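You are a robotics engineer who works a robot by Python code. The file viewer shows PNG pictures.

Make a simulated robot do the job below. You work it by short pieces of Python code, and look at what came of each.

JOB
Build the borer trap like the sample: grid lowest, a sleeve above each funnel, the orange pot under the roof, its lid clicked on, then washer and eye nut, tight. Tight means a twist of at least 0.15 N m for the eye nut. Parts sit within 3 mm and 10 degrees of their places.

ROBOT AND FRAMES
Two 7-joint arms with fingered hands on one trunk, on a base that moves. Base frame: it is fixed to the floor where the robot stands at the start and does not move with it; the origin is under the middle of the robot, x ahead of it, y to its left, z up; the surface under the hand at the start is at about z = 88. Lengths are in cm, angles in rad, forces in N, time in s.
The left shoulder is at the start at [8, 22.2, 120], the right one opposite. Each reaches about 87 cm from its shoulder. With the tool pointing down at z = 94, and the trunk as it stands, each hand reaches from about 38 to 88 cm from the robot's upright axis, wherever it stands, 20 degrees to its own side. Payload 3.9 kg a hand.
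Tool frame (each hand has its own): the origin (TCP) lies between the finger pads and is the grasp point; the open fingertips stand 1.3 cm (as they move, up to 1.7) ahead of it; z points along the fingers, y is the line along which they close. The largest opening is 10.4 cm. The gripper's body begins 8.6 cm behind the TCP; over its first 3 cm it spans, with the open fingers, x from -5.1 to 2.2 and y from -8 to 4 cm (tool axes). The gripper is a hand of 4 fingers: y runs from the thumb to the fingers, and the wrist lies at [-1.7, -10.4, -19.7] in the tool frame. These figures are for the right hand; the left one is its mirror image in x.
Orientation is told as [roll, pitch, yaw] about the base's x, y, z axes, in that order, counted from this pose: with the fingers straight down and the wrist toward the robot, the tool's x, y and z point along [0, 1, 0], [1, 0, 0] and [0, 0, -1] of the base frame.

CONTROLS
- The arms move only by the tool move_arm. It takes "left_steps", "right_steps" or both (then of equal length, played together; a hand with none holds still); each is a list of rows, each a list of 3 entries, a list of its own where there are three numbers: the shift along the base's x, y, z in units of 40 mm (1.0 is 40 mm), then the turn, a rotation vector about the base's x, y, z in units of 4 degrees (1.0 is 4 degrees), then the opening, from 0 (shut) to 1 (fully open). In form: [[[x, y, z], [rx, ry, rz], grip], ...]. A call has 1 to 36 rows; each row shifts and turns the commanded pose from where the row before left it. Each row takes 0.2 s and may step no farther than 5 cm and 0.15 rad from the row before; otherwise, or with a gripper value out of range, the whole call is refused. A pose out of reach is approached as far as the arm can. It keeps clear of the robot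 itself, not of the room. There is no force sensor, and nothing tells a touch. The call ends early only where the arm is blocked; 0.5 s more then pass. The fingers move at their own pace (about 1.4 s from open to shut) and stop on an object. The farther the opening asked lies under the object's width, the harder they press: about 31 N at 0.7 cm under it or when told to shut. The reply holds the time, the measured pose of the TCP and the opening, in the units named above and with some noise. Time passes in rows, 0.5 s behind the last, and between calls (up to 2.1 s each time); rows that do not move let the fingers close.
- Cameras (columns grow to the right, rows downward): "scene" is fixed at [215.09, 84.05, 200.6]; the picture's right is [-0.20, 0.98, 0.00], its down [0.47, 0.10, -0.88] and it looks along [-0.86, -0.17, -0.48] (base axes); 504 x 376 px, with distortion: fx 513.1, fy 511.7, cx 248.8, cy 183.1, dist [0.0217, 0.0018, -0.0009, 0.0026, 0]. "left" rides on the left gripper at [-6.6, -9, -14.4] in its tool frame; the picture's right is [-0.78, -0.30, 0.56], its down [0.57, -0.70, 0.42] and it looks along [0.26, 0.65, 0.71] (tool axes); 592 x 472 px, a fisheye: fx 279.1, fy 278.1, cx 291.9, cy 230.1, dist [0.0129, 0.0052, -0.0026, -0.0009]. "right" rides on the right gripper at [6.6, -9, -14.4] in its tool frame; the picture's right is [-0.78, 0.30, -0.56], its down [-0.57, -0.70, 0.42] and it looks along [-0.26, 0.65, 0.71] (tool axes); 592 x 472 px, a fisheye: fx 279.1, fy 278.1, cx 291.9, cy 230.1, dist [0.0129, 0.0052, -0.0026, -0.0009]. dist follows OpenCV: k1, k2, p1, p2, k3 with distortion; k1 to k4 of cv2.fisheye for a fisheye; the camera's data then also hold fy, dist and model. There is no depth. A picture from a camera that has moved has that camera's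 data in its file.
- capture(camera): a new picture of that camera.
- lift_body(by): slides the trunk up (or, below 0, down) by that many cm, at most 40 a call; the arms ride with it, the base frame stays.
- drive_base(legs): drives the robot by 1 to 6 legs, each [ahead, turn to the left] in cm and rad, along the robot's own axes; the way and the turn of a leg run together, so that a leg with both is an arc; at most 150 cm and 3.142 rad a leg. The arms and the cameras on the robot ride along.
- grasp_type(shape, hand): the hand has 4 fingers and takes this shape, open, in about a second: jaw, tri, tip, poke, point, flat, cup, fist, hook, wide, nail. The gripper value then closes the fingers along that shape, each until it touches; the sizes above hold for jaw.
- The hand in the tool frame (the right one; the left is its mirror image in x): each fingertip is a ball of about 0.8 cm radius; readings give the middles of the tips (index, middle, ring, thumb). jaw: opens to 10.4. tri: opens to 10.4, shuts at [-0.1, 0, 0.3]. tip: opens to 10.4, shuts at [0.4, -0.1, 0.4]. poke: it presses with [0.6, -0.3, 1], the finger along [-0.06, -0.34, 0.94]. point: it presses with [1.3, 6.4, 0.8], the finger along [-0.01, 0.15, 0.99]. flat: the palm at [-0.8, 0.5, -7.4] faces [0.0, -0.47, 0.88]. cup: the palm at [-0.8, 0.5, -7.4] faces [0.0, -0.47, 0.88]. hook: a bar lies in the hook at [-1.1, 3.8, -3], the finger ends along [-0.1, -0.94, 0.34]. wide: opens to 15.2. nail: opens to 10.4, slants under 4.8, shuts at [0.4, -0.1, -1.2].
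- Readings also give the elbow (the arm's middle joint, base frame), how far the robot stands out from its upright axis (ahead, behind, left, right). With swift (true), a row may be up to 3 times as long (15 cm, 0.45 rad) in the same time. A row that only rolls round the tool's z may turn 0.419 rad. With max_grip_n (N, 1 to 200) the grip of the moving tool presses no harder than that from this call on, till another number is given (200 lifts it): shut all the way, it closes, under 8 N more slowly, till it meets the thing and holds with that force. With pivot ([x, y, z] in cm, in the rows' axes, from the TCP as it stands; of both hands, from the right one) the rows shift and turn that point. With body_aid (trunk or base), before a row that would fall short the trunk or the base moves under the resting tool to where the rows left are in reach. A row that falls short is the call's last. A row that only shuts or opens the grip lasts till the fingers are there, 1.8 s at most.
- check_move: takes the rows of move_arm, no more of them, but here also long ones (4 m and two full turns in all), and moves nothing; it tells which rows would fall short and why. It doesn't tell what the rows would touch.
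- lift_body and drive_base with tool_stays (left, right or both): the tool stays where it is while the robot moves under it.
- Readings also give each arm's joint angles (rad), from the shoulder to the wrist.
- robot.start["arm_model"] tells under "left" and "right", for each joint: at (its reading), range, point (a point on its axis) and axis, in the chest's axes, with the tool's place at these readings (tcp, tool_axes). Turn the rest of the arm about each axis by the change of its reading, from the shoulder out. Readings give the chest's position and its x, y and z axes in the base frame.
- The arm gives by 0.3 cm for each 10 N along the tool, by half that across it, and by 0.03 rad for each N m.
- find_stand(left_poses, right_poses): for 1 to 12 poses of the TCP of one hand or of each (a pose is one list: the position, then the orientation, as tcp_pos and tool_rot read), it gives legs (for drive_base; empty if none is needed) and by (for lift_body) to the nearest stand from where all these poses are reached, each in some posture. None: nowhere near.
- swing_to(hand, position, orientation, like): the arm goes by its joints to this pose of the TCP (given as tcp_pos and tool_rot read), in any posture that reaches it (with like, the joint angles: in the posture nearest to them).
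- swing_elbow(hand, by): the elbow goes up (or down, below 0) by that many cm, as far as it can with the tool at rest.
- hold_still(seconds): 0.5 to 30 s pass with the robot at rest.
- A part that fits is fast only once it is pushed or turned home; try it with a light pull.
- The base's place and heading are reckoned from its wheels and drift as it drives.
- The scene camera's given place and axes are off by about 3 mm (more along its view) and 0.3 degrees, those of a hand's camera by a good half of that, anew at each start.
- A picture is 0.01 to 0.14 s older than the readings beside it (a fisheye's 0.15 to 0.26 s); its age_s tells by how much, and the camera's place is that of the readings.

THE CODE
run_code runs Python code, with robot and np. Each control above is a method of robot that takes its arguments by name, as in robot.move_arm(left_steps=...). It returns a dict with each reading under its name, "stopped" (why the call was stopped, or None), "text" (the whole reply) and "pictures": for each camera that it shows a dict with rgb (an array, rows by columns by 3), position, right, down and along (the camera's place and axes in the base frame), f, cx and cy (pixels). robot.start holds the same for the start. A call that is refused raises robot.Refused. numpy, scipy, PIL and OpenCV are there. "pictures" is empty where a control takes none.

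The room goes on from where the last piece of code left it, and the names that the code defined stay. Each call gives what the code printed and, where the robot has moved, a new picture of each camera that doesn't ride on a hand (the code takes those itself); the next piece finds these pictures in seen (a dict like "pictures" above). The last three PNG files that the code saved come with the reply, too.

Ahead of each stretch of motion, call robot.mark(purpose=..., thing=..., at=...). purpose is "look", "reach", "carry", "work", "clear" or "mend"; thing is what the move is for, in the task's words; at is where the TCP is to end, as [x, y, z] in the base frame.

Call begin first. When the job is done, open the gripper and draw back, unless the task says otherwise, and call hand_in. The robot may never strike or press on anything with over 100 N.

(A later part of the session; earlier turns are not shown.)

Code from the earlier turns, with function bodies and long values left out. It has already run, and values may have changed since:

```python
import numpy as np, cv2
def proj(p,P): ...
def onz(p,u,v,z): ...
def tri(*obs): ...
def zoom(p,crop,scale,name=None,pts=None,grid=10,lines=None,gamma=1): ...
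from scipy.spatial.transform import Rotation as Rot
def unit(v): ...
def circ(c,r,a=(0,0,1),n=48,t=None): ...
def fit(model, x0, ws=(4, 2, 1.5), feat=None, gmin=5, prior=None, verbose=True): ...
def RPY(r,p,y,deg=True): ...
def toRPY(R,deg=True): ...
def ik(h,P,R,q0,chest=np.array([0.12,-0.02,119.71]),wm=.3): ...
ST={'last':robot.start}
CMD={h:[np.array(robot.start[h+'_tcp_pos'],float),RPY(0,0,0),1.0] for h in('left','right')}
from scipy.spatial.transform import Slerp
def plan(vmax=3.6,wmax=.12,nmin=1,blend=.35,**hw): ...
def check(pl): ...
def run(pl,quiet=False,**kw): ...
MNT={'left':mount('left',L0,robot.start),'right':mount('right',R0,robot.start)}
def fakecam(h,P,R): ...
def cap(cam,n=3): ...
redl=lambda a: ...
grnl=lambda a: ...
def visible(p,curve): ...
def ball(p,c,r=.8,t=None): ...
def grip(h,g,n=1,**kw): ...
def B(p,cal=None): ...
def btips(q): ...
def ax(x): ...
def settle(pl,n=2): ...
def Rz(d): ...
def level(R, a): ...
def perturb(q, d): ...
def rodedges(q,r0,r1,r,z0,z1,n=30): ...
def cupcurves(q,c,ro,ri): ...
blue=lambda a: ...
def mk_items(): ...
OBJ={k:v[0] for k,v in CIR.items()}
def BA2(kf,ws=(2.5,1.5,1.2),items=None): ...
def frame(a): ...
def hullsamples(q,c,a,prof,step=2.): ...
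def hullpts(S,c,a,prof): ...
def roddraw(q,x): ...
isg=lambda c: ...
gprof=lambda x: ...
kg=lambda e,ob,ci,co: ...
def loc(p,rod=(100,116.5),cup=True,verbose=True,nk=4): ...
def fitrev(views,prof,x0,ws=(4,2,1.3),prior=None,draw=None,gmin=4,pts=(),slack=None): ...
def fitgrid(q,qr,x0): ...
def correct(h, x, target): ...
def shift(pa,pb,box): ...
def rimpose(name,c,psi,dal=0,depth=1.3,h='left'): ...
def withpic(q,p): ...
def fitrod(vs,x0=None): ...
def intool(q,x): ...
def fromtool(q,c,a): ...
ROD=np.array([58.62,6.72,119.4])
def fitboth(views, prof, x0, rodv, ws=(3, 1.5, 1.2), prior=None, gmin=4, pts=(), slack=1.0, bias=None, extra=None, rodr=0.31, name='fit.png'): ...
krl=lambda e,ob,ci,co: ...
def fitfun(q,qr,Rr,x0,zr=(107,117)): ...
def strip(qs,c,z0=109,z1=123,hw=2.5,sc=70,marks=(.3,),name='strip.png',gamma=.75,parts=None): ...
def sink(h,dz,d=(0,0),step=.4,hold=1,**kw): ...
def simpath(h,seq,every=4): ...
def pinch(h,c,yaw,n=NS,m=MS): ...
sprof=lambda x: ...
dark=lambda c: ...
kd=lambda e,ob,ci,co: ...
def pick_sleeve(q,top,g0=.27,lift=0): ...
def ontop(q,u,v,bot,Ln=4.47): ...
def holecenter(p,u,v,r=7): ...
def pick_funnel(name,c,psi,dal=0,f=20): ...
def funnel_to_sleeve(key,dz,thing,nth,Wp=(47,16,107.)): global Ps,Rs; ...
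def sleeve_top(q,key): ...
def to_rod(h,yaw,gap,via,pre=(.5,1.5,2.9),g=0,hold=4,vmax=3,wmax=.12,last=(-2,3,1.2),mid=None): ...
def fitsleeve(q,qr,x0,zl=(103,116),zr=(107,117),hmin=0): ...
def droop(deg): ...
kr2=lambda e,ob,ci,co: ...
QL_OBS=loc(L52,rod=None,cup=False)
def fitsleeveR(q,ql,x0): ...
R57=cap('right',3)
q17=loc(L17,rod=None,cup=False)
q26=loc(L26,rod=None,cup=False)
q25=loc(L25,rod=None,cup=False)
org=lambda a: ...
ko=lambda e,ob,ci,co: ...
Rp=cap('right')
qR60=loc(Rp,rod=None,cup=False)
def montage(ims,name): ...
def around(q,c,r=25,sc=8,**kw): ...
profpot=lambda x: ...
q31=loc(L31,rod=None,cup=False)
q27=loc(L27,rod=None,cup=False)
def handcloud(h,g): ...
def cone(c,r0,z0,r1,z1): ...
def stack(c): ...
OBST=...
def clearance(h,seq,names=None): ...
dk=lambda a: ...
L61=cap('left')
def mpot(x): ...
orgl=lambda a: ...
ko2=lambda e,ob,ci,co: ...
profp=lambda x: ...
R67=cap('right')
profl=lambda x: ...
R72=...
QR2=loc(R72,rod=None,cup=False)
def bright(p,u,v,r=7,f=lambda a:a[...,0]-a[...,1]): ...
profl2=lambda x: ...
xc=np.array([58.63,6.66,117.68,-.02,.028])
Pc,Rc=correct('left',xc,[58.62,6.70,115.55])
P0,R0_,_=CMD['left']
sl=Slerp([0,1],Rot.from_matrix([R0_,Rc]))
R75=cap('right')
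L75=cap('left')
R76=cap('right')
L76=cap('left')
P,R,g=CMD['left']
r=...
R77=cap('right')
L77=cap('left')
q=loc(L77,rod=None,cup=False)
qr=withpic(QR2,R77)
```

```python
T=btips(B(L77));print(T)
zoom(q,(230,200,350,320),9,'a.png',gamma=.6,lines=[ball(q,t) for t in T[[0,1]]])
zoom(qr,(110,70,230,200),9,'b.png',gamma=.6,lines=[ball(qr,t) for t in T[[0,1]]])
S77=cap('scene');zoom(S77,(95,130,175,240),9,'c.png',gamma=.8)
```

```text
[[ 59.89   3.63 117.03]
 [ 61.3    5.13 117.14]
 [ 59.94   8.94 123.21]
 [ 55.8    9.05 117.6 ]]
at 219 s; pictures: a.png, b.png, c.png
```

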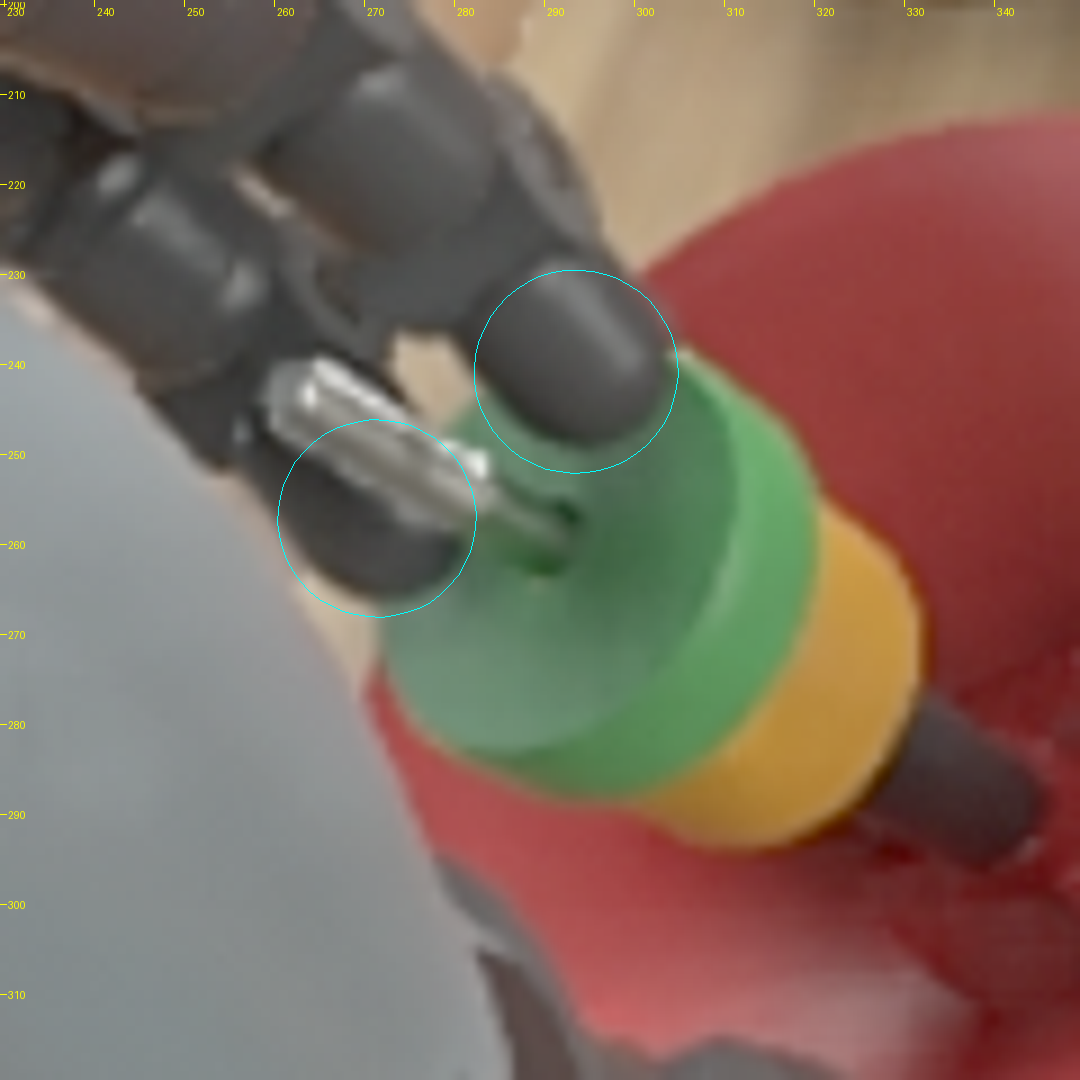

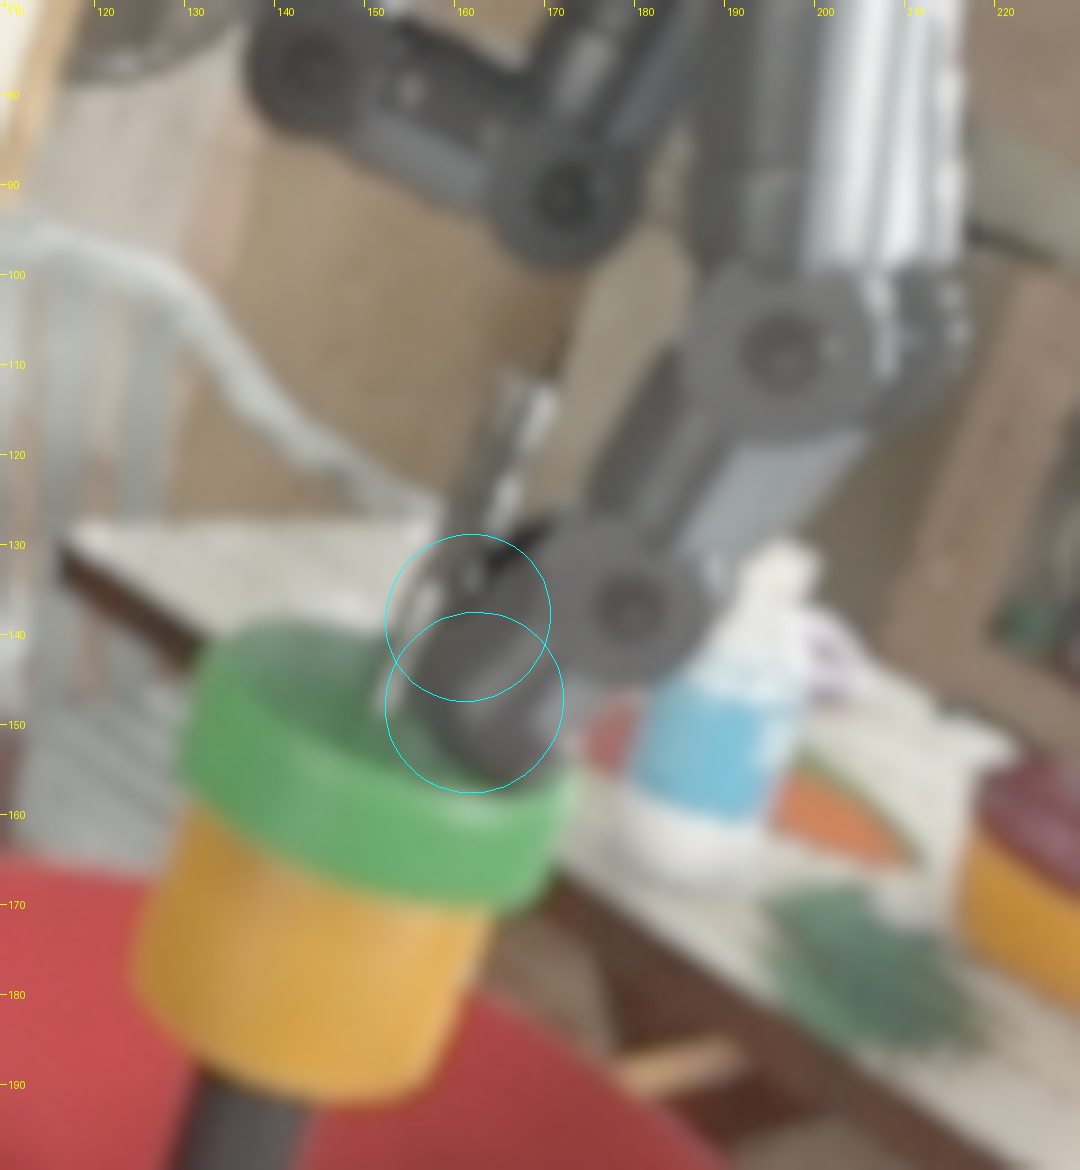

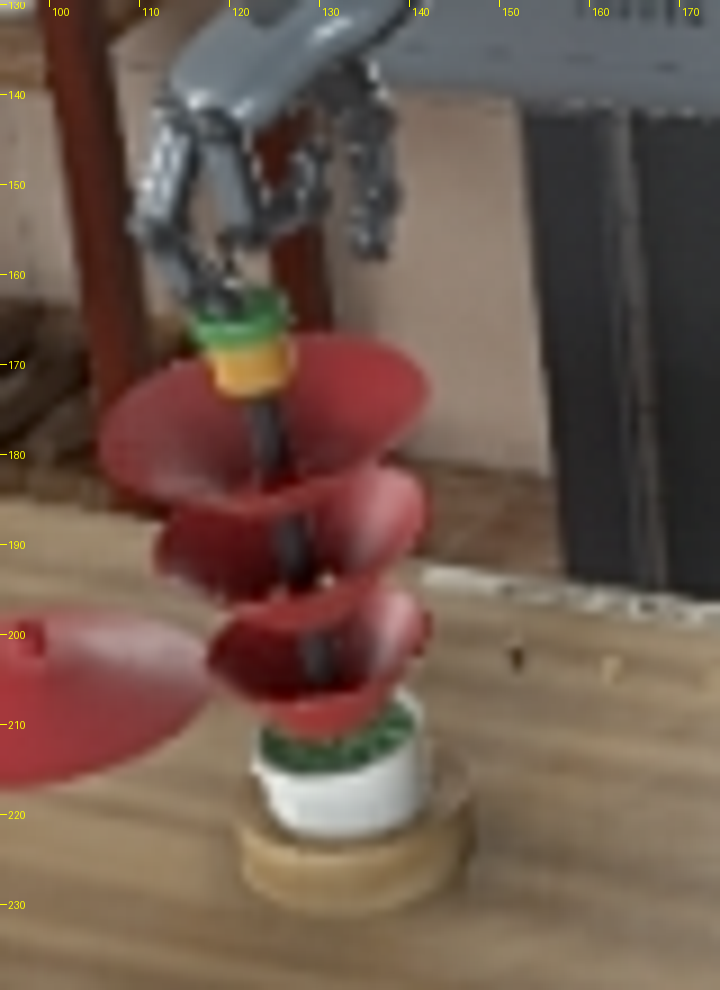

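```python
X,e=tri((q,289.7,259.3),(qr,152,149.5));print(X,e,tri((q,263,243.5),(qr,168,112)))
dv=np.r_[ROD[:2]-X[:2],0];print(dv)
P,R,g=CMD['left']
robot.mark(purpose='mend',thing='lid',at=[float(v) for v in P+dv+[0,0,.8]])
seq=[(P+dv*s*.93+[0,0,z],R,g) for s,z in((.1,0),(.25,0),(.42,0),(.6,0),(.76,0),(.9,0),(1,.05),(1,.2),(1,.5),(1,.8),(1,.8),(1,.8))]
r=run({'left':seq})
R78=cap('right');L78=cap('left');q=loc(L78,rod=None,cup=False);qr=withpic(QR2,R78);print(r['left_fingertips'])
strip([q,qr],ROD,110,122,3,marks=(.3,1.6,1.83))
montage([zoom(withpic(QR2,R72),(30,90,220,400),3,gamma=.8),zoom(qr,(30,90,220,400),3,gamma=.8)],'a.png')
```

```text
[ 60.24   4.89 116.3 ] [0.04, 0.04] (array([ 60.32,   4.67, 119.59]), [0.15, 0.15])
[-1.61  1.81  0.  ]
left t 221.3 pos [ 56.88   8.44 118.24] rpy [  1.6    4.13 -45.03] w 4.9 err [ 0.01 -0.02 -0.21] [ 0.16 -0.1  -0.09] q [ 1.29  1.02 -0.68  1.91  1.5  -1.49  0.34]
loc left [-0.01  0.13 -0.01 -0.05  0.12  0.07] sd [0.01 0.01 0.02 0.01 0.01 0.01] [(59, 0.11), (50, 0.28), (141, 0.09), (69, 0.32), (72, 0.14), (26, 0.3)]
[[-0.96, 3.19, 0.39], [1.07, 3.32, 0.39], [2.96, -0.7, -5.39], [-0.04, -3.36, 0.31]]
at 221 s; pictures: scene, strip.png, a.png
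```

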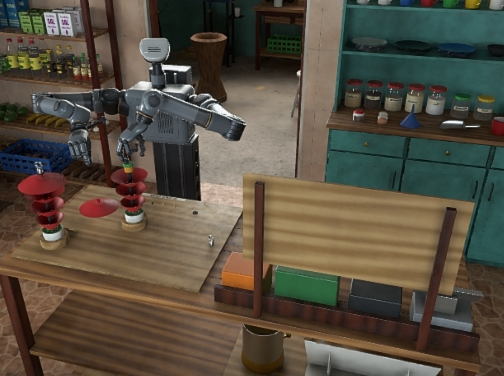

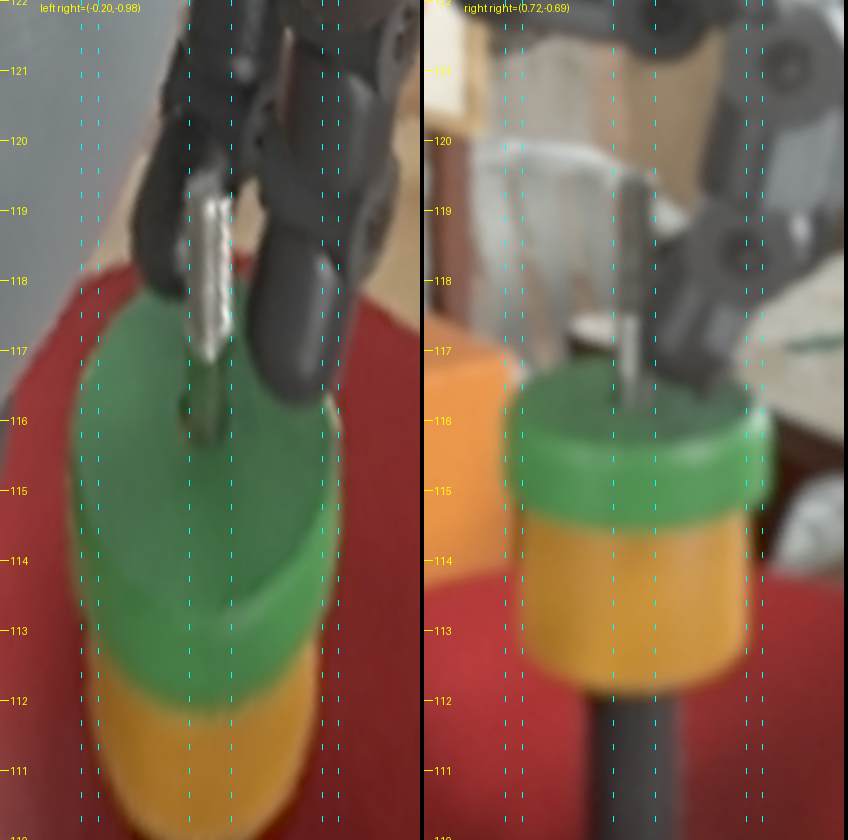

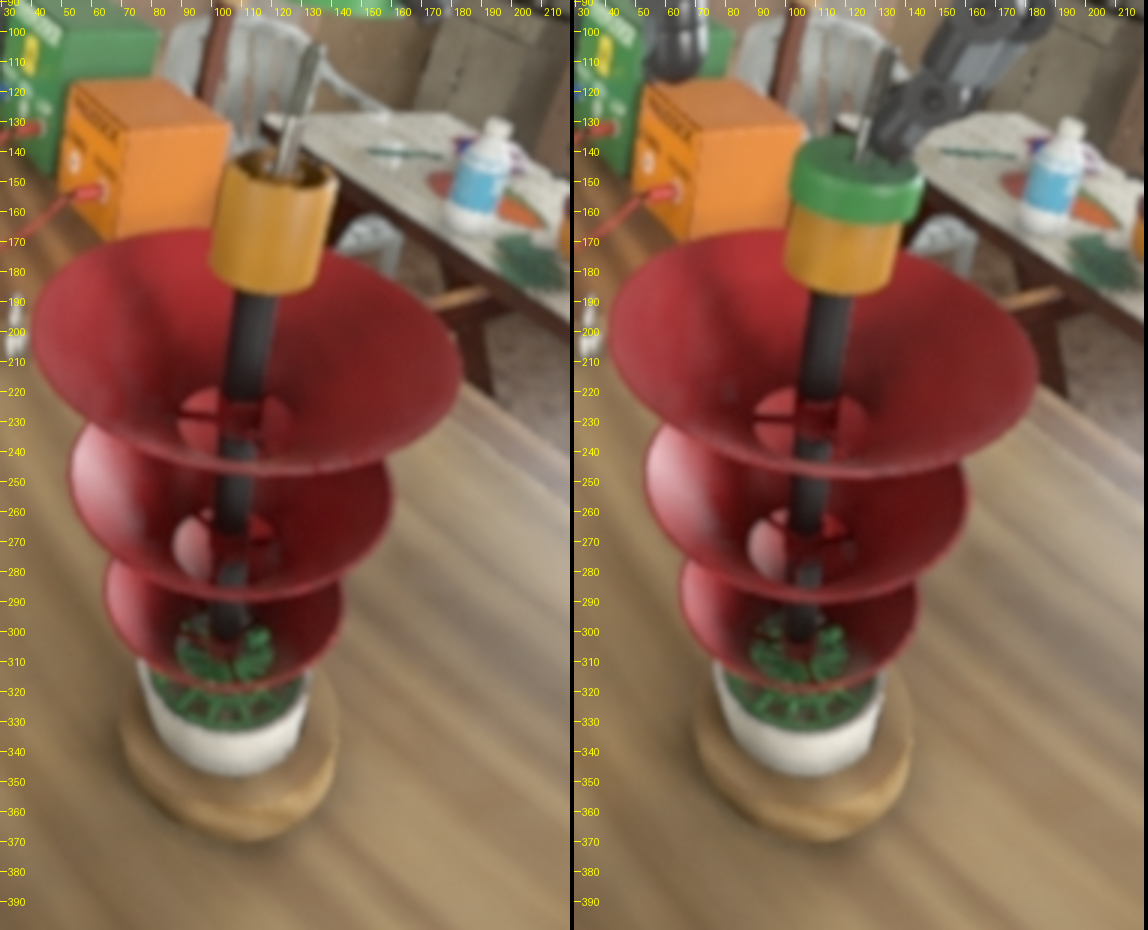

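```python
x=fitrev([(q,0,grnl,kg),(qr,0,grnl,kg)],profl2,[58.62,6.7,115.1,0,0],prior=lambda x:x[3:5]/.1,slack=[1.5,.5])
Rt=RPY(0,0,-45);Pt=np.array([58.65,6.69,115.68])-Rt@np.array([.03,.2,.33])+[.03,.03,.22];print(Pt)
P,R,g=CMD['left']
robot.mark(purpose='reach',thing='lid',at=[float(v) for v in Pt])
pl=settle(plan(vmax=.9,blend=.4,left=[(np.r_[Pt[:2],P[2]-.1],Rt,.49),(Pt,Rt,.49)]),1)
r=run(pl,quiet=True)
r=run({'left':[(Pt,Rt,0)]*5},max_grip_n=6);print(r['left_fingertips'])
R79=cap('right');L79=cap('left');q=B(L79);qr=withpic(QR2,R79)
strip([q,qr],ROD,110,122,3,marks=(.3,1.6,1.83))
```

```text
fit [58.473, 6.62, 115.245, 0.034, 0.01] px [0.18 2.92 0.44 0.31] sd [0.063, 0.076, 0.044, 0.01, 0.008] [(61, 0.12), (48, 0.17)]
[ 58.52   6.84 116.23]
left t 225.1 pos [ 58.59   6.87 115.85] rpy [  0.11   0.11 -45.15] w 2.97 err [ 0.07  0.03 -0.38] [ 0.16 -0.   -0.15] q [ 1.23  1.   -0.71  1.91  1.43 -1.37  0.35]
[[-0.91, 2.24, 0.34], [1.1, 2.28, 0.42], [2.94, -0.67, -6.04], [-0.05, -2.63, 0.29]]
at 225 s; pictures: scene, strip.png
```

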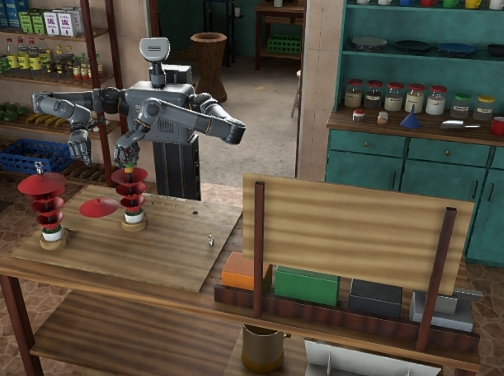

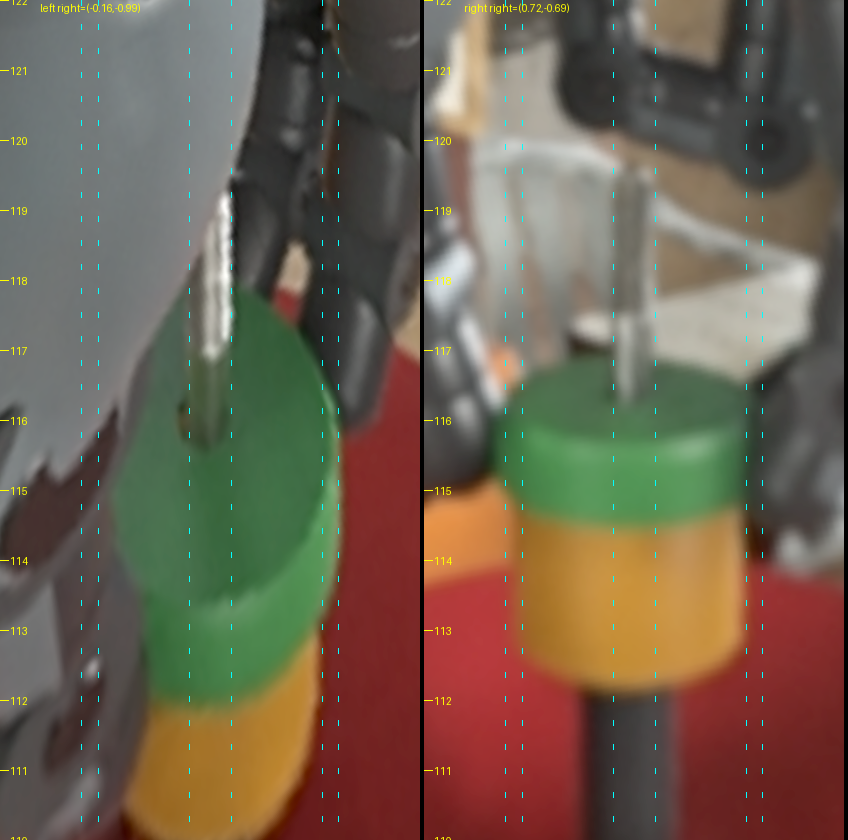

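```python
P,R,g=CMD['left']
robot.mark(purpose='work',thing='lid',at=[float(v) for v in P+[0,0,.9]])
r=run({'left':[(P+[0,0,z],R,0) for z in(.25,.6,.9,.9,.9)]});print(r['left_fingertips'])
R80=cap('right');L80=cap('left');q=B(L80);qr=withpic(QR2,R80)
strip([withpic(QR2,R79),qr,q],ROD,107,122,3,marks=(.3,1.6,1.83))
```

```text
left t 226.3 pos [ 58.53   7.   116.74] rpy [  0.11   0.11 -45.15] w 3.0 err [ 0.01  0.16 -0.39] [ 0.16 -0.   -0.15] q [ 1.24  0.99 -0.7   1.9   1.45 -1.39  0.34]
[[-0.91, 2.24, 0.34], [1.1, 2.28, 0.42], [3.09, -0.55, -6.34], [0.11, -2.51, 0.33]]
at 226 s; pictures: scene, strip.png
```

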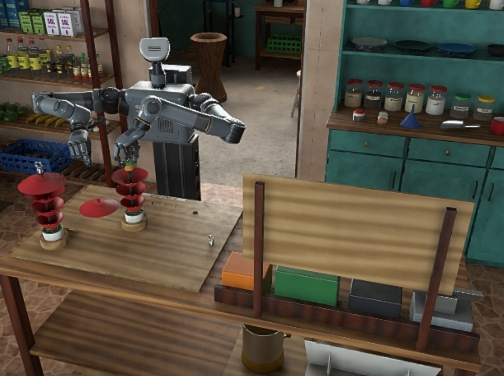

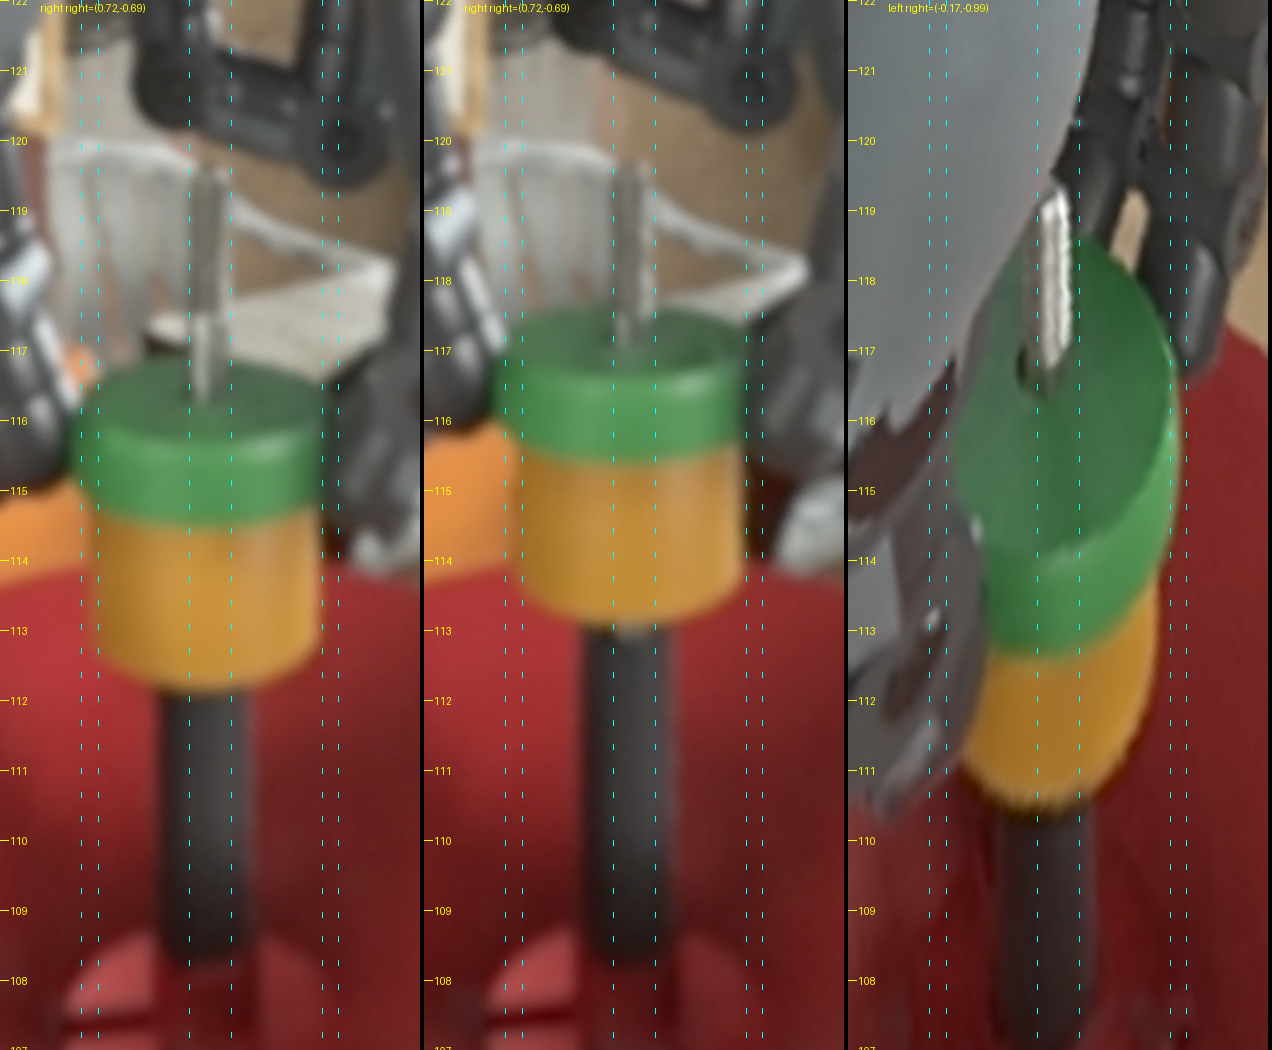

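```python
ROOF=np.array([49.6,-12.95,89.1]);qL61=withpic(QL_OBS,L61)
print(proj(QR2,ROOF+[0,0,3.5]),proj(qR60,ROOF+[0,0,3.5]),proj(q17,ROOF+[0,0,3.5]),proj(q25,ROOF+[0,0,3.5]),proj(q26,ROOF+[0,0,3.5]),proj(q31,ROOF+[0,0,3.5]))
strip([qL61,q17,q25,q26,q27],ROOF,87,96,2.5,marks=(.4,.7))
print(OBJ)
```

```text
[197.58 478.26] [320.41 488.77] [526.36 210.72] [458.9  176.28] [448.79  93.88] [440.6  138.47]
{'med': array([57.48, 28.51, 92.8 ,  5.79]), 'large': array([79.94,  8.15, 92.71,  6.76]), 'small': array([42.95, 35.52, 92.59,  4.79]), 'roof': array([ 49.56, -12.92,  89.06,   7.98]), 'sroof': array([ 75.85, -17.59, 114.14,   7.94]), 'cup': array([58.71,  6.67, 95.02,  3.82,  3.35]), 'rod': array([58.68,  6.69, 58.66,  6.64,  0.32])}
at 226 s; pictures: strip.png
```

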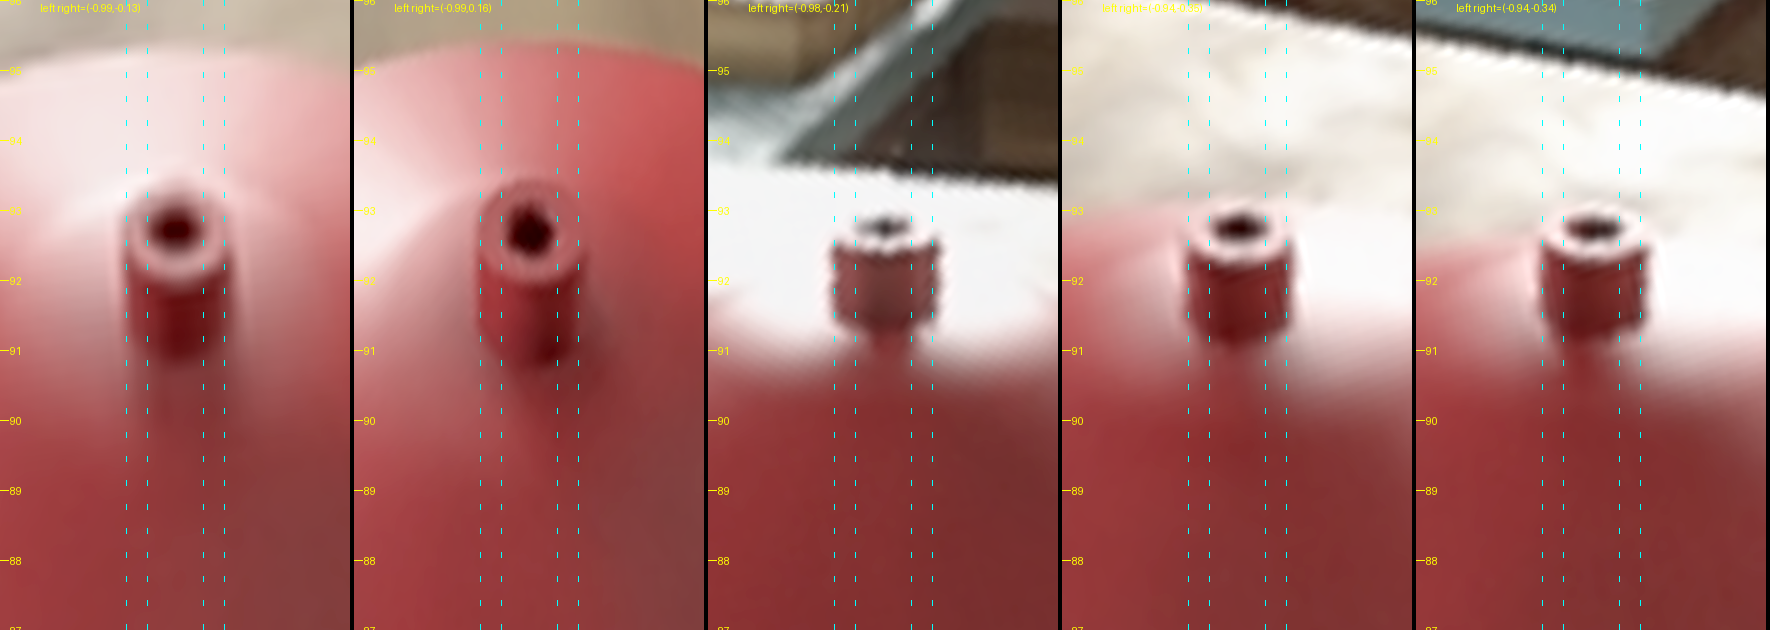

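```python
qn=np.array(ST['last']['left_joint angles'])
tm=MNT['left'][0];print(tm)
out=[]
for cam in ([48,28,119.5],[52,29,119.5],[56,30,119.5]):
  for yaw in(-25,-35,-45,-55):
    for roll in (-20,-5,10):
      for pit in(-25,-35,-45):
        R=Rz(yaw)@RPY(roll,pit,0);P=np.array(cam)-R@tm;f=fakecam('left',P,R)
        u=proj(f,np.array([ROD+[0,0,5],ROD,ROD-[0,0,7]]))
        if u[0,1]>50 and u[:,0].min()>350 and u[:,0].max()<490 and np.hypot(*(u[0]-[292,230]))<230:
            qq,e,mg=ik('left',P,R,qn,wm=.1)
            if e<.05 and mg>.3 and abs(qq[5])>.35: out.append((round(mg,2),cam,yaw,roll,pit,P.round(1),u.round(0).tolist(),qq.round(2),round(np.abs(qq-qn).max(),2)))
for o in out:print(o)
```

```text
[ -6.56  -9.07 -14.33]
(np.float64(0.54), [48, 28, 119.5], -25, -20, -45, array([ 64.4,  21.7, 114.8]), [[433.0, 82.0], [459.0, 139.0], [487.0, 221.0]], array([ 0.36,  0.84,  0.06,  1.98,  1.42, -0.78, -0.07]), np.float64(0.89))
(np.float64(0.59), [48, 28, 119.5], -35, -20, -35, array([ 62.2,  19.6, 111.8]), [[374.0, 59.0], [397.0, 116.0], [422.0, 195.0]], array([ 0.42,  0.89,  0.01,  1.92,  1.6 , -0.96, -0.14]), np.float64(0.82))
(np.float64(0.59), [48, 28, 119.5], -35, -20, -45, array([ 63.1,  19. , 114.8]), [[388.0, 102.0], [413.0, 157.0], [441.0, 235.0]], array([ 0.42,  0.78,  0.08,  1.92,  1.61, -0.91, -0.24]), np.float64(0.83))
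(np.float64(0.58), [48, 28, 119.5], -45, -5, -45, array([ 63.7,  19.8, 115.4]), [[371.0, 87.0], [406.0, 137.0], [448.0, 209.0]], array([ 0.44,  0.83,  0.06,  1.94,  1.56, -0.9 , -0.35]), np.float64(0.81))
(np.float64(0.55), [48, 28, 119.5], -55, 10, -45, array([ 64.3,  20.4, 116.7]), [[357.0, 82.0], [401.0, 125.0], [456.0, 188.0]], array([ 0.45,  0.86,  0.05,  1.96,  1.52, -0.87, -0.46]), np.float64(0.8))
(np.float64(0.78), [52, 29, 119.5], -35, -20, -45, array([ 67.1,  20. , 114.8]), [[432.0, 81.0], [459.0, 139.0], [487.0, 223.0]], array([ 0.54,  0.8 ,  0.01,  1.74,  1.67, -0.91, -0.34]), np.float64(0.72))
(np.float64(0.84), [52, 29, 119.5], -45, -20, -35, array([ 64.5,  18.3, 111.8]), [[373.0, 58.0], [397.0, 116.0], [423.0, 196.0]], array([ 0.61,  0.85, -0.07,  1.67,  1.78, -1.1 , -0.37]), np.float64(0.71))
(np.float64(0.84), [52, 29, 119.5], -45, -20, -45, array([ 65.3,  17.5, 114.8]), [[388.0, 101.0], [413.0, 157.0], [442.0, 237.0]], array([ 0.59,  0.75,  0.03,  1.67,  1.8 , -1.07, -0.46]), np.float64(0.8))
(np.float64(0.82), [52, 29, 119.5], -55, -5, -45, array([ 66. ,  18.2, 115.4]), [[370.0, 86.0], [406.0, 137.0], [449.0, 211.0]], array([ 0.61,  0.78,  0.02,  1.69,  1.76, -1.05, -0.58]), np.float64(0.92))
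(np.float64(0.91), [56, 30, 119.5], -45, -20, -45, array([ 69.3,  18.5, 114.8]), [[433.0, 81.0], [460.0, 139.0], [487.0, 222.0]], array([ 0.73,  0.74, -0.02,  1.45,  1.83, -1.1 , -0.56]), np.float64(0.91))
(np.float64(0.72), [56, 30, 119.5], -55, -20, -35, array([ 66.5,  17.3, 111.8]), [[374.0, 58.0], [397.0, 115.0], [423.0, 196.0]], array([ 0.8 ,  0.78, -0.12,  1.39,  1.9 , -1.29, -0.58]), np.float64(0.92))
(np.float64(0.75), [56, 30, 119.5], -55, -20, -45, array([ 67.1,  16.4, 114.8]), [[388.0, 101.0], [414.0, 157.0], [442.0, 236.0]], array([ 0.78,  0.7 , -0.01,  1.39,  1.92, -1.26, -0.64]), np.float64(0.99))
at 226 s; pictures: none, as the robot has not moved
```

```python
P,R,g=CMD['left']
RO2=Rz(-38)@RPY(-20,-42,0);PO2=np.array([52,29.5,119.6])-RO2@tm;print(PO2,toRPY(RO2))
def pinch2(c,yaw,u,n,m):
    u=unit(np.array(u,float));n=np.array(n,float);n=unit(n-u*(n@u));R=Rz(yaw)@np.stack([u,np.cross(n,u),n],1).T;return np.array(c)-R@np.array(m),R
HUB=np.array([49.59,-12.95,92.33]);UR=(.33,.94,.06);NR=(.1,0,-1);MR=(.33,-.12,.38)
Ph,Rh=pinch2(HUB,15,UR,NR,MR);print(Ph,toRPY(Rh))
robot.mark(purpose='clear',thing='lid',at=[float(v) for v in PO2])
r=run({'left':[(P-[0,0,z],R,0) for z in(.35,.7,.85,.85)]},quiet=True)
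grip('left',.5,2,quiet=True)
P,R,g=CMD['left'];d=np.array([.707,.707,0])
pl=settle(plan(vmax=3.0,blend=.45,left=[(P+[0,0,1.2]+d*1.2,R,.5),(P+d*7+[0,0,2],R,.48),(PO2,RO2,.3)],right=[(Ph+[1,0,9],Rh,.3),(Ph+[0,0,2.2],Rh,.3)]),3)
OBST['pot']=cone(ROD,1.85,113,1.85,116.3);OBST['roof2']=np.concatenate([cone(ROD,8,z,.7,z+3) for z in(114,117,120)])
clearance('right',pl['right'],['sample','stack','roof','rod']);clearance('left',pl['left'],['stack','rod','pot']);clearance('left',pl['left'][-1:],['roof2']);simpath('left',pl['left']);simpath('right',pl['right']);r=check(pl)
if 'every row' in r['text']:
    robot.mark(purpose='reach',thing='roof',at=[float(v) for v in Ph])
    r=run(pl)
    L81=cap('left');R81=cap('right');q=B(R81);T=btips(q);print(r['right_fingertips'],T[[0,3]],T[[0,3]].mean(0))
    QL2=loc(L81,rod=None,cup=False)
    zoom(q,(230,210,340,350),7,'a.png',lines=[circ(np.r_[HUB[:2],92.75],.75),circ(np.r_[HUB[:2],92.75],.35),circ(np.r_[HUB[:2],91.55],.75)]+[ball(q,t) for t in T[[0,3]]],gamma=.8)
    zoom(QL2,(0,0,592,472),2,'b.png',grid=50)
    strip([QL2],ROD,107,123,3,marks=(.3,.7,1.6,1.83))
```

```text
[ 66.37  19.88 114.  ] [-20. -42. -38.]
[ 49.67 -13.33  92.67] [ 6.23 -1.45 -4.59]
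right 15 {'sample': (np.float64(7.5), 0), 'stack': (np.float64(8.4), 1), 'rod': (np.float64(14.6), 0), 'roof': (np.float64(1.5), 11)}
left 15 {'stack': (np.float64(5.0), 5), 'rod': (np.float64(1.4), 0), 'pot': (np.float64(0.6), 0)}
left 1 {'roof2': (np.float64(5.4), 0)}
0 [ 1.24  0.99 -0.7   1.89  1.45 -1.39  0.33] 0.0 0.62 elb [ 32.  40. 121.] wr [ 53.  16. 136.]
4 [ 1.15  1.04 -0.59  1.73  1.53 -1.28  0.1 ] 0.0 0.73 elb [ 30.  42. 120.] wr [ 57.  24. 136.]
8 [ 0.72  1.04 -0.25  1.77  1.69 -0.95 -0.16] 0.0 0.75 elb [ 25.  45. 112.] wr [ 56.  35. 126.]
12 [ 0.57  0.93 -0.08  1.71  1.83 -0.89 -0.38] 0.0 0.81 elb [ 23.  44. 108.] wr [ 56.  39. 120.]
14 [ 0.57  0.93 -0.08  1.71  1.83 -0.89 -0.38] 0.0 0.81 elb [ 23.  44. 108.] wr [ 56.  39. 120.]
0 [ 1.03  1.41 -0.71  2.06 -2.04  0.84 -2.17] 0.0 0.45 elb [ 23. -48. 123.] wr [ 42. -19. 126.]
4 [ 1.03  1.39 -0.78  2.14 -2.07  1.1  -2.02] 0.0 0.37 elb [ 23. -47. 122.] wr [ 40. -18. 123.]
8 [ 0.98  1.33 -0.87  2.18 -2.15  1.26 -1.9 ] 0.0 0.34 elb [ 24. -47. 120.] wr [ 39. -16. 118.]
12 [ 0.91  1.3  -0.93  2.19 -2.27  1.21 -1.85] 0.0 0.33 elb [ 24. -47. 118.] wr [ 38. -16. 114.]
14 [ 0.91  1.3  -0.92  2.19 -2.27  1.21 -1.85] 0.0 0.33 elb [ 24. -47. 118.] wr [ 38. -16. 114.]
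rows 15 every row is in reach
left fingertips at the last pose, as now bent (base frame): [[67.7, 17.5, 116.0], [69.3, 18.7, 115.5], [66.7, 25.5, 116.3], [64.4, 21.3, 111.2]]
right fingertips at the last pose, as now bent (base frame): [[51.9, -12.6, 94.6], [49.1, -15.0, 99.3], [48.5, -16.9, 99.8], [47.2, -13.2, 94.5]]
left t 232.1 pos [ 66.53  20.   113.73] rpy [-19.82 -42.06 -37.99] w 3.25 err [ 0.16  0.12 -0.27] [ 0.07 -0.12  0.13] q [ 0.59  1.   -0.15  1.69  1.91 -0.83 -0.42]
right t 232.1 pos [ 49.73 -13.33  94.8 ] rpy [ 6.07 -1.55 -4.76] w 3.23 err [ 0.06 -0.   -0.07] [-0.16 -0.08 -0.17] q [ 0.92  1.3  -0.94  2.18 -2.27  1.21 -1.84]
[[0.89, 2.15, 0.46], [-1.07, -0.25, -4.5], [-2.99, -0.68, -5.38], [0.04, -2.43, 0.34]] [[ 52.01 -12.52  94.51]
 [ 47.38 -13.    94.41]] [ 49.69 -12.76  94.46]
loc left [ 0.08 -0.   -0.01 -0.04  0.07 -0.13] sd [0.04 0.04 0.03 0.03 0.02 0.04] [(16, 0.19), (41, 0.48), (26, 0.32), (18, 0.25), (17, 0.48)]
at 232 s; pictures: scene, a.png, b.png, strip.png
```

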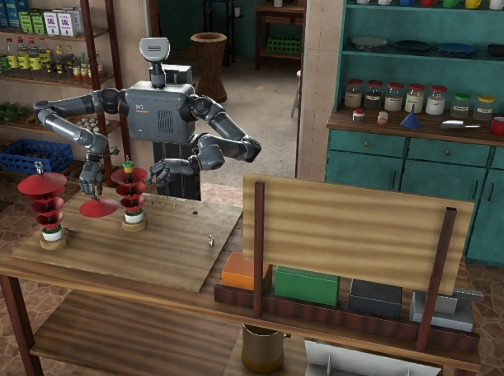

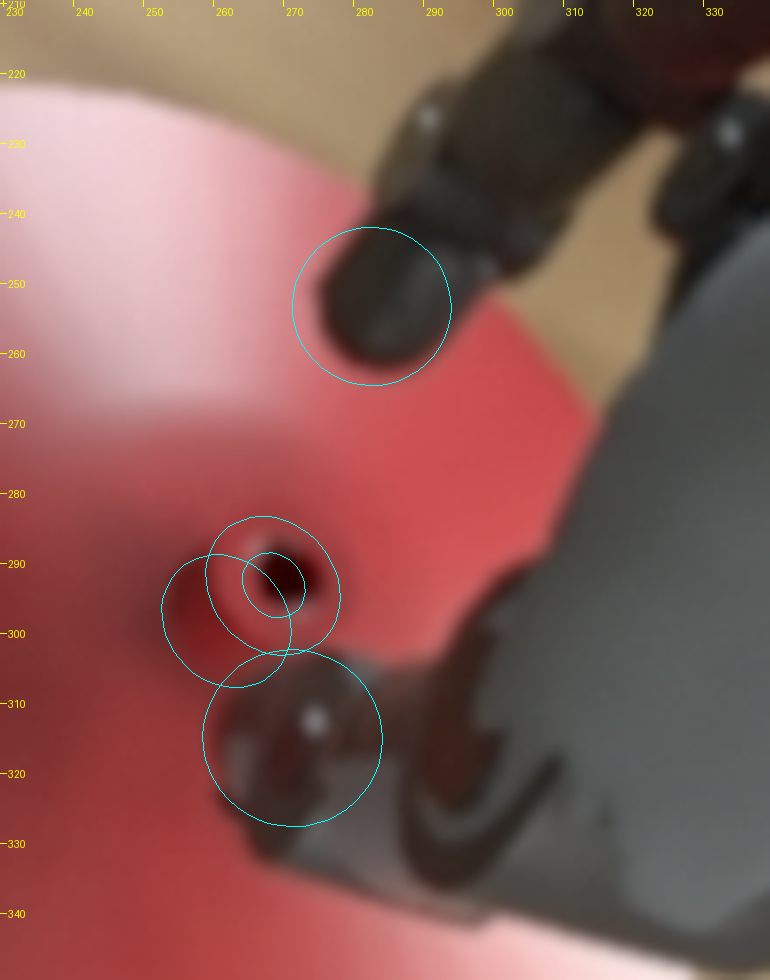

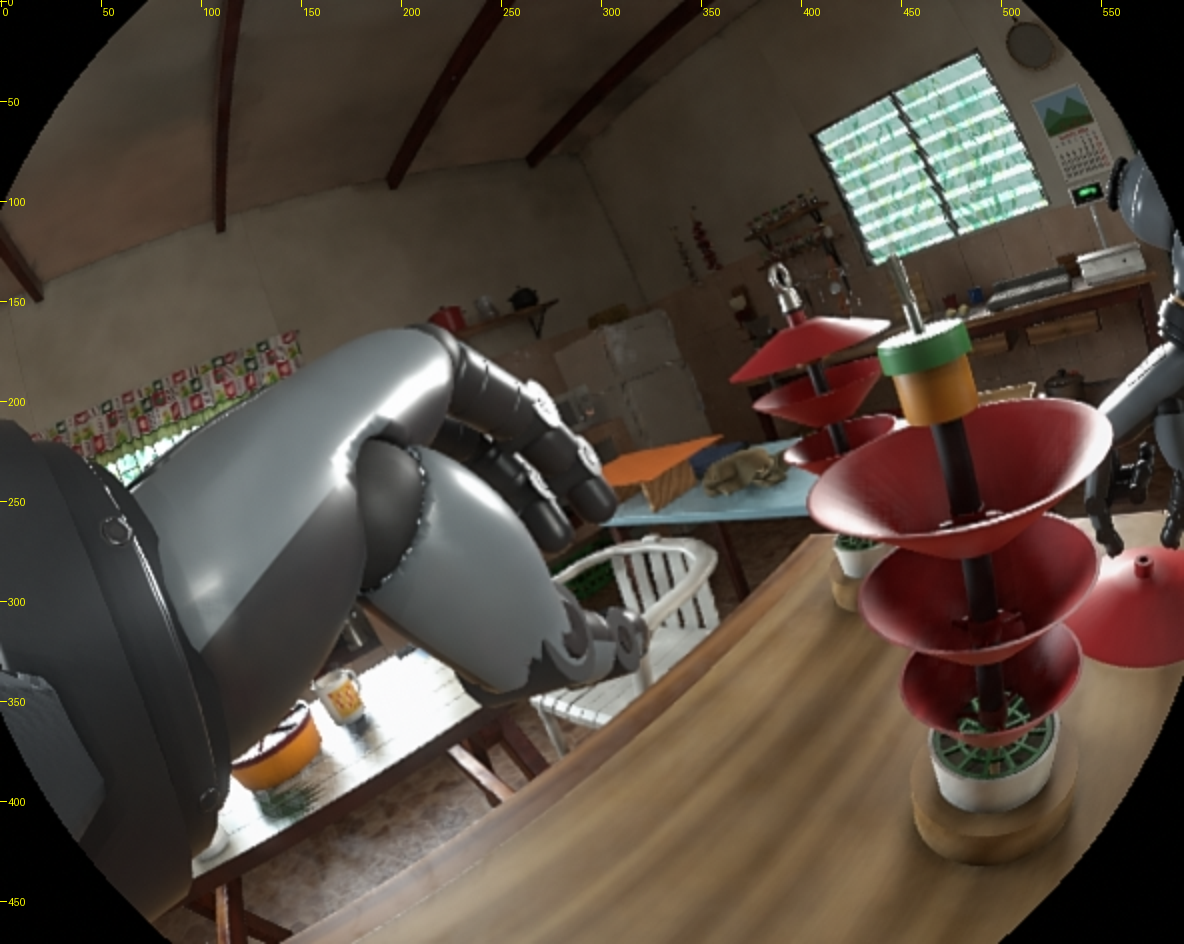

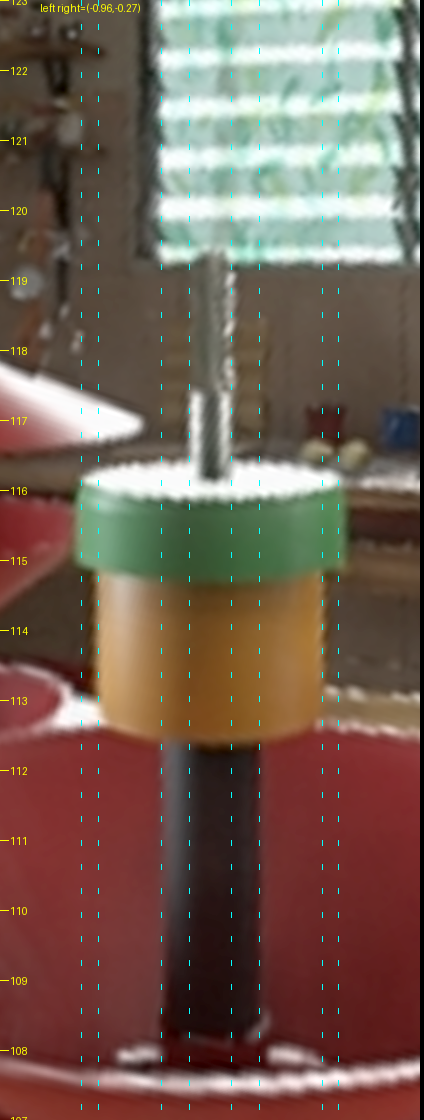

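```python
q=B(R81);q2=loc(R81,rod=None,cup=False);hc=holecenter(R81,270.7,292,5);print(hc,onz(q,*hc,92.7),onz(q2,*hc,92.7),q2['position']-q['position'])
def camtips(q,h):
    # tool pose from the (refined) camera
    t,M=MNT[h];Rc=np.array([q['right'],q['down'],q['along']]);R=Rc.T@M;P=q['position']-R@t
    return P,R,P+np.array(q['rd'][h+'_fingertips'])@R.T
Pc_,Rc_,T2=camtips(q2,'right');print(Pc_,toRPY(Rc_),T2[[0,3]],T2[[0,3]].mean(0),camtips(q,'right')[0],q['P'])
def mroof(x):
    c=np.array(x[:3]);cv=circ(c,7.98,t=np.radians(np.arange(0,360,3)))
    return [(q,cv[visible(q,cv)],redl)]
x=fit(mroof,[49.6,-12.95,89.06],ws=(4,2,1.3));print(x)
zoom(q,(100,180,400,472),3,'a.png',lines=[circ(x,7.98,n=120)],gamma=.8)
zoom(QL2,(535,240,592,310),12,'b.png',lines=[circ(np.r_[HUB[:2],92.75],.75),circ(np.r_[HUB[:2],91.55],.75)]+[ball(QL2,t) for t in T2[[0,3]]],gamma=.7)
```

```text
loc right [-0.03  0.06 -0.14  0.05  0.09 -0.  ] sd [0.02 0.02 0.03 0.05 0.04 0.02] [(35, 0.2), (31, 0.22), (14, 0.17), (11, 0.12), (10, 0.52)]
(np.float64(270.74845323982044), np.float64(291.85079627437403)) [ 49.78 -13.09  92.7 ] [ 49.64 -12.97  92.7 ] [-0.03  0.06 -0.14]
[ 49.28 -13.41  94.91] [ 5.92 -1.33 -4.9 ] [[ 51.51 -12.67  94.59]
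 [ 46.87 -13.13  94.52]] [ 49.19 -12.9   94.55] [ 49.33 -13.48  95.06] [ 49.78 -13.27  94.81]
Traceback (most recent call last):
  File "code128", line 11, in <module>
    x=fit(mroof,[49.6,-12.95,89.06],ws=(4,2,1.3));print(x)
  File "code6", line 35, in fit
    r=least_squares(res,x,loss='soft_l1',f_scale=.3);x=r.x
  File "code6", line 32, in res
    o=[(((proj(m[0],m[1])-e)*N).sum(1))[g>gmin] for m,(e,N,g) in zip(model(x),obs)]
          ~~~~~~~~~~~~~~~^~
ValueError: operands could not be broadcast together with shapes (73,2) (75,2)
at 232 s; pictures: none, as the robot has not moved
```

```python
def retool(q0,q2):
    # tool pose that goes with the refined camera q2
    A=np.array([q0['right'],q0['down'],q0['along']]);Bm=np.array([q2['right'],q2['down'],q2['along']]);Q=Bm.T@A
    return q2['position']+Q@(q0['P']-q0['position']),Q@q0['R']
for nm,p,q2_ in (('sleeve',Rp,qR60),('sleeve57',R57,None),('pot',R67,None)):
    q2_=q2_ or loc(p,rod=None,cup=False,verbose=False);P_,R_=retool(B(p),q2_);T=P_+np.array(p['rd']['right_fingertips'])@R_.T
    m=T[[0,3]].mean(0);print(nm,R_.T@(np.r_[ROD[:2],m[2]]-P_),R_.T@(m-P_),p['rd']['right_fingertips'][0],p['rd']['right_fingertips'][3])
P_,R_=retool(B(R81),q2);print(P_,R_.T@(np.array([49.62,-12.96,92.33])-P_))
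T2=P_+np.array(R81['rd']['right_fingertips'])@R_.T
zoom(QL2,(535,240,592,310),12,'b.png',lines=[circ(np.r_[HUB[:2],92.75],.75),circ(np.r_[HUB[:2],91.55],.75)]+[ball(QL2,t) for t in T2[[0,3]]],gamma=.7)
```

```text
sleeve [ 0.15 -0.17  0.3 ] [ 0.31 -0.26  0.37] [0.78, 0.97, 0.49] [-0.15, -1.49, 0.26]
sleeve57 [ 0.29 -0.24  0.31] [ 0.4  -0.17  0.36] [0.81, 1.07, 0.49] [0.0, -1.41, 0.22]
pot [ 0.36 -0.17  0.38] [ 0.35 -0.18  0.37] [0.71, 1.87, 0.41] [-0.01, -2.23, 0.34]
[ 49.73 -13.2   94.66] [-0.02 -0.19  2.33]
at 232 s; pictures: b.png
```

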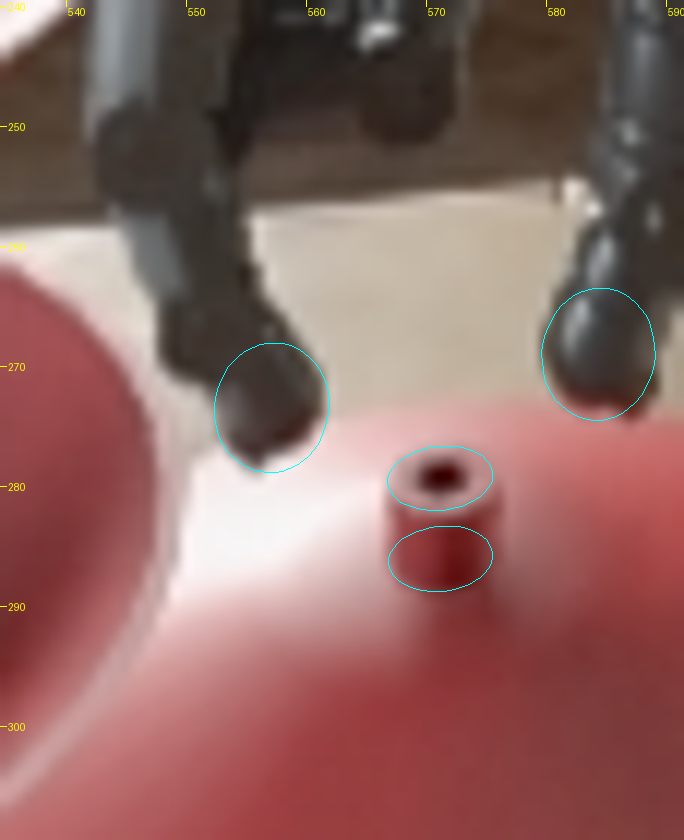

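```python
MR=np.array([.27,-.2,.35]);dv=np.array([49.61,-12.96,92.33])-(P_+R_@MR);print(dv)
P0,R,g=CMD['right']
r=run({'right':[(P0+np.r_[dv[:2]*min(1,s*1.8)*.8,dv[2]*s],R,.27) for s in(.25,.6,.87,1,1,1)]})
R82=cap('right');L82=cap('left');q=B(R82);q2=loc(R82,rod=None,cup=False);P_,R_=retool(q,q2);T2=P_+np.array(r['right_fingertips'])@R_.T
hc=holecenter(R82,*proj(q2,np.array([49.61,-12.96,92.7])),5);X=onz(q2,*hc,92.7);print(hc,X,'hub in tool',R_.T@(np.r_[X[:2],92.33]-P_),T2[[0,3]])
ql=withpic(QL2,L82)
montage([zoom(q2,(240,220,340,340),7,lines=[circ(np.r_[X[:2],92.75],.75),circ(np.r_[X[:2],91.55],.75)]+[ball(q2,t) for t in T2[[0,3]]],gamma=.8),zoom(ql,(535,245,592,315),12,lines=[circ(np.r_[HUB[:2],92.75],.75),circ(np.r_[HUB[:2],91.55],.75)]+[ball(ql,t) for t in T2[[0,3]]],gamma=.7)],'a.png')
```

```text
[ 0.05 -0.08 -2.  ]
right t 233.4 pos [ 49.79 -13.67  92.87] rpy [ 6.07 -1.55 -4.76] w 2.85 err [ 0.08 -0.28 -0.  ] [-0.16 -0.08 -0.17] q [ 0.89  1.29 -0.96  2.17 -2.32  1.18 -1.83]
loc right [-0.01  0.03 -0.16 -0.05 -0.05  0.04] sd [0.02 0.02 0.03 0.05 0.04 0.04] [(35, 0.21), (29, 0.25), (7, 0.65), (11, 0.45)]
(np.float64(278.50852437770925), np.float64(281.1985632569156)) [ 49.6  -12.97  92.7 ] hub in tool [ 0.51 -0.22  0.44] [[ 51.94 -12.76  92.46]
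 [ 47.58 -13.27  92.34]]
at 233 s; pictures: scene, a.png
```

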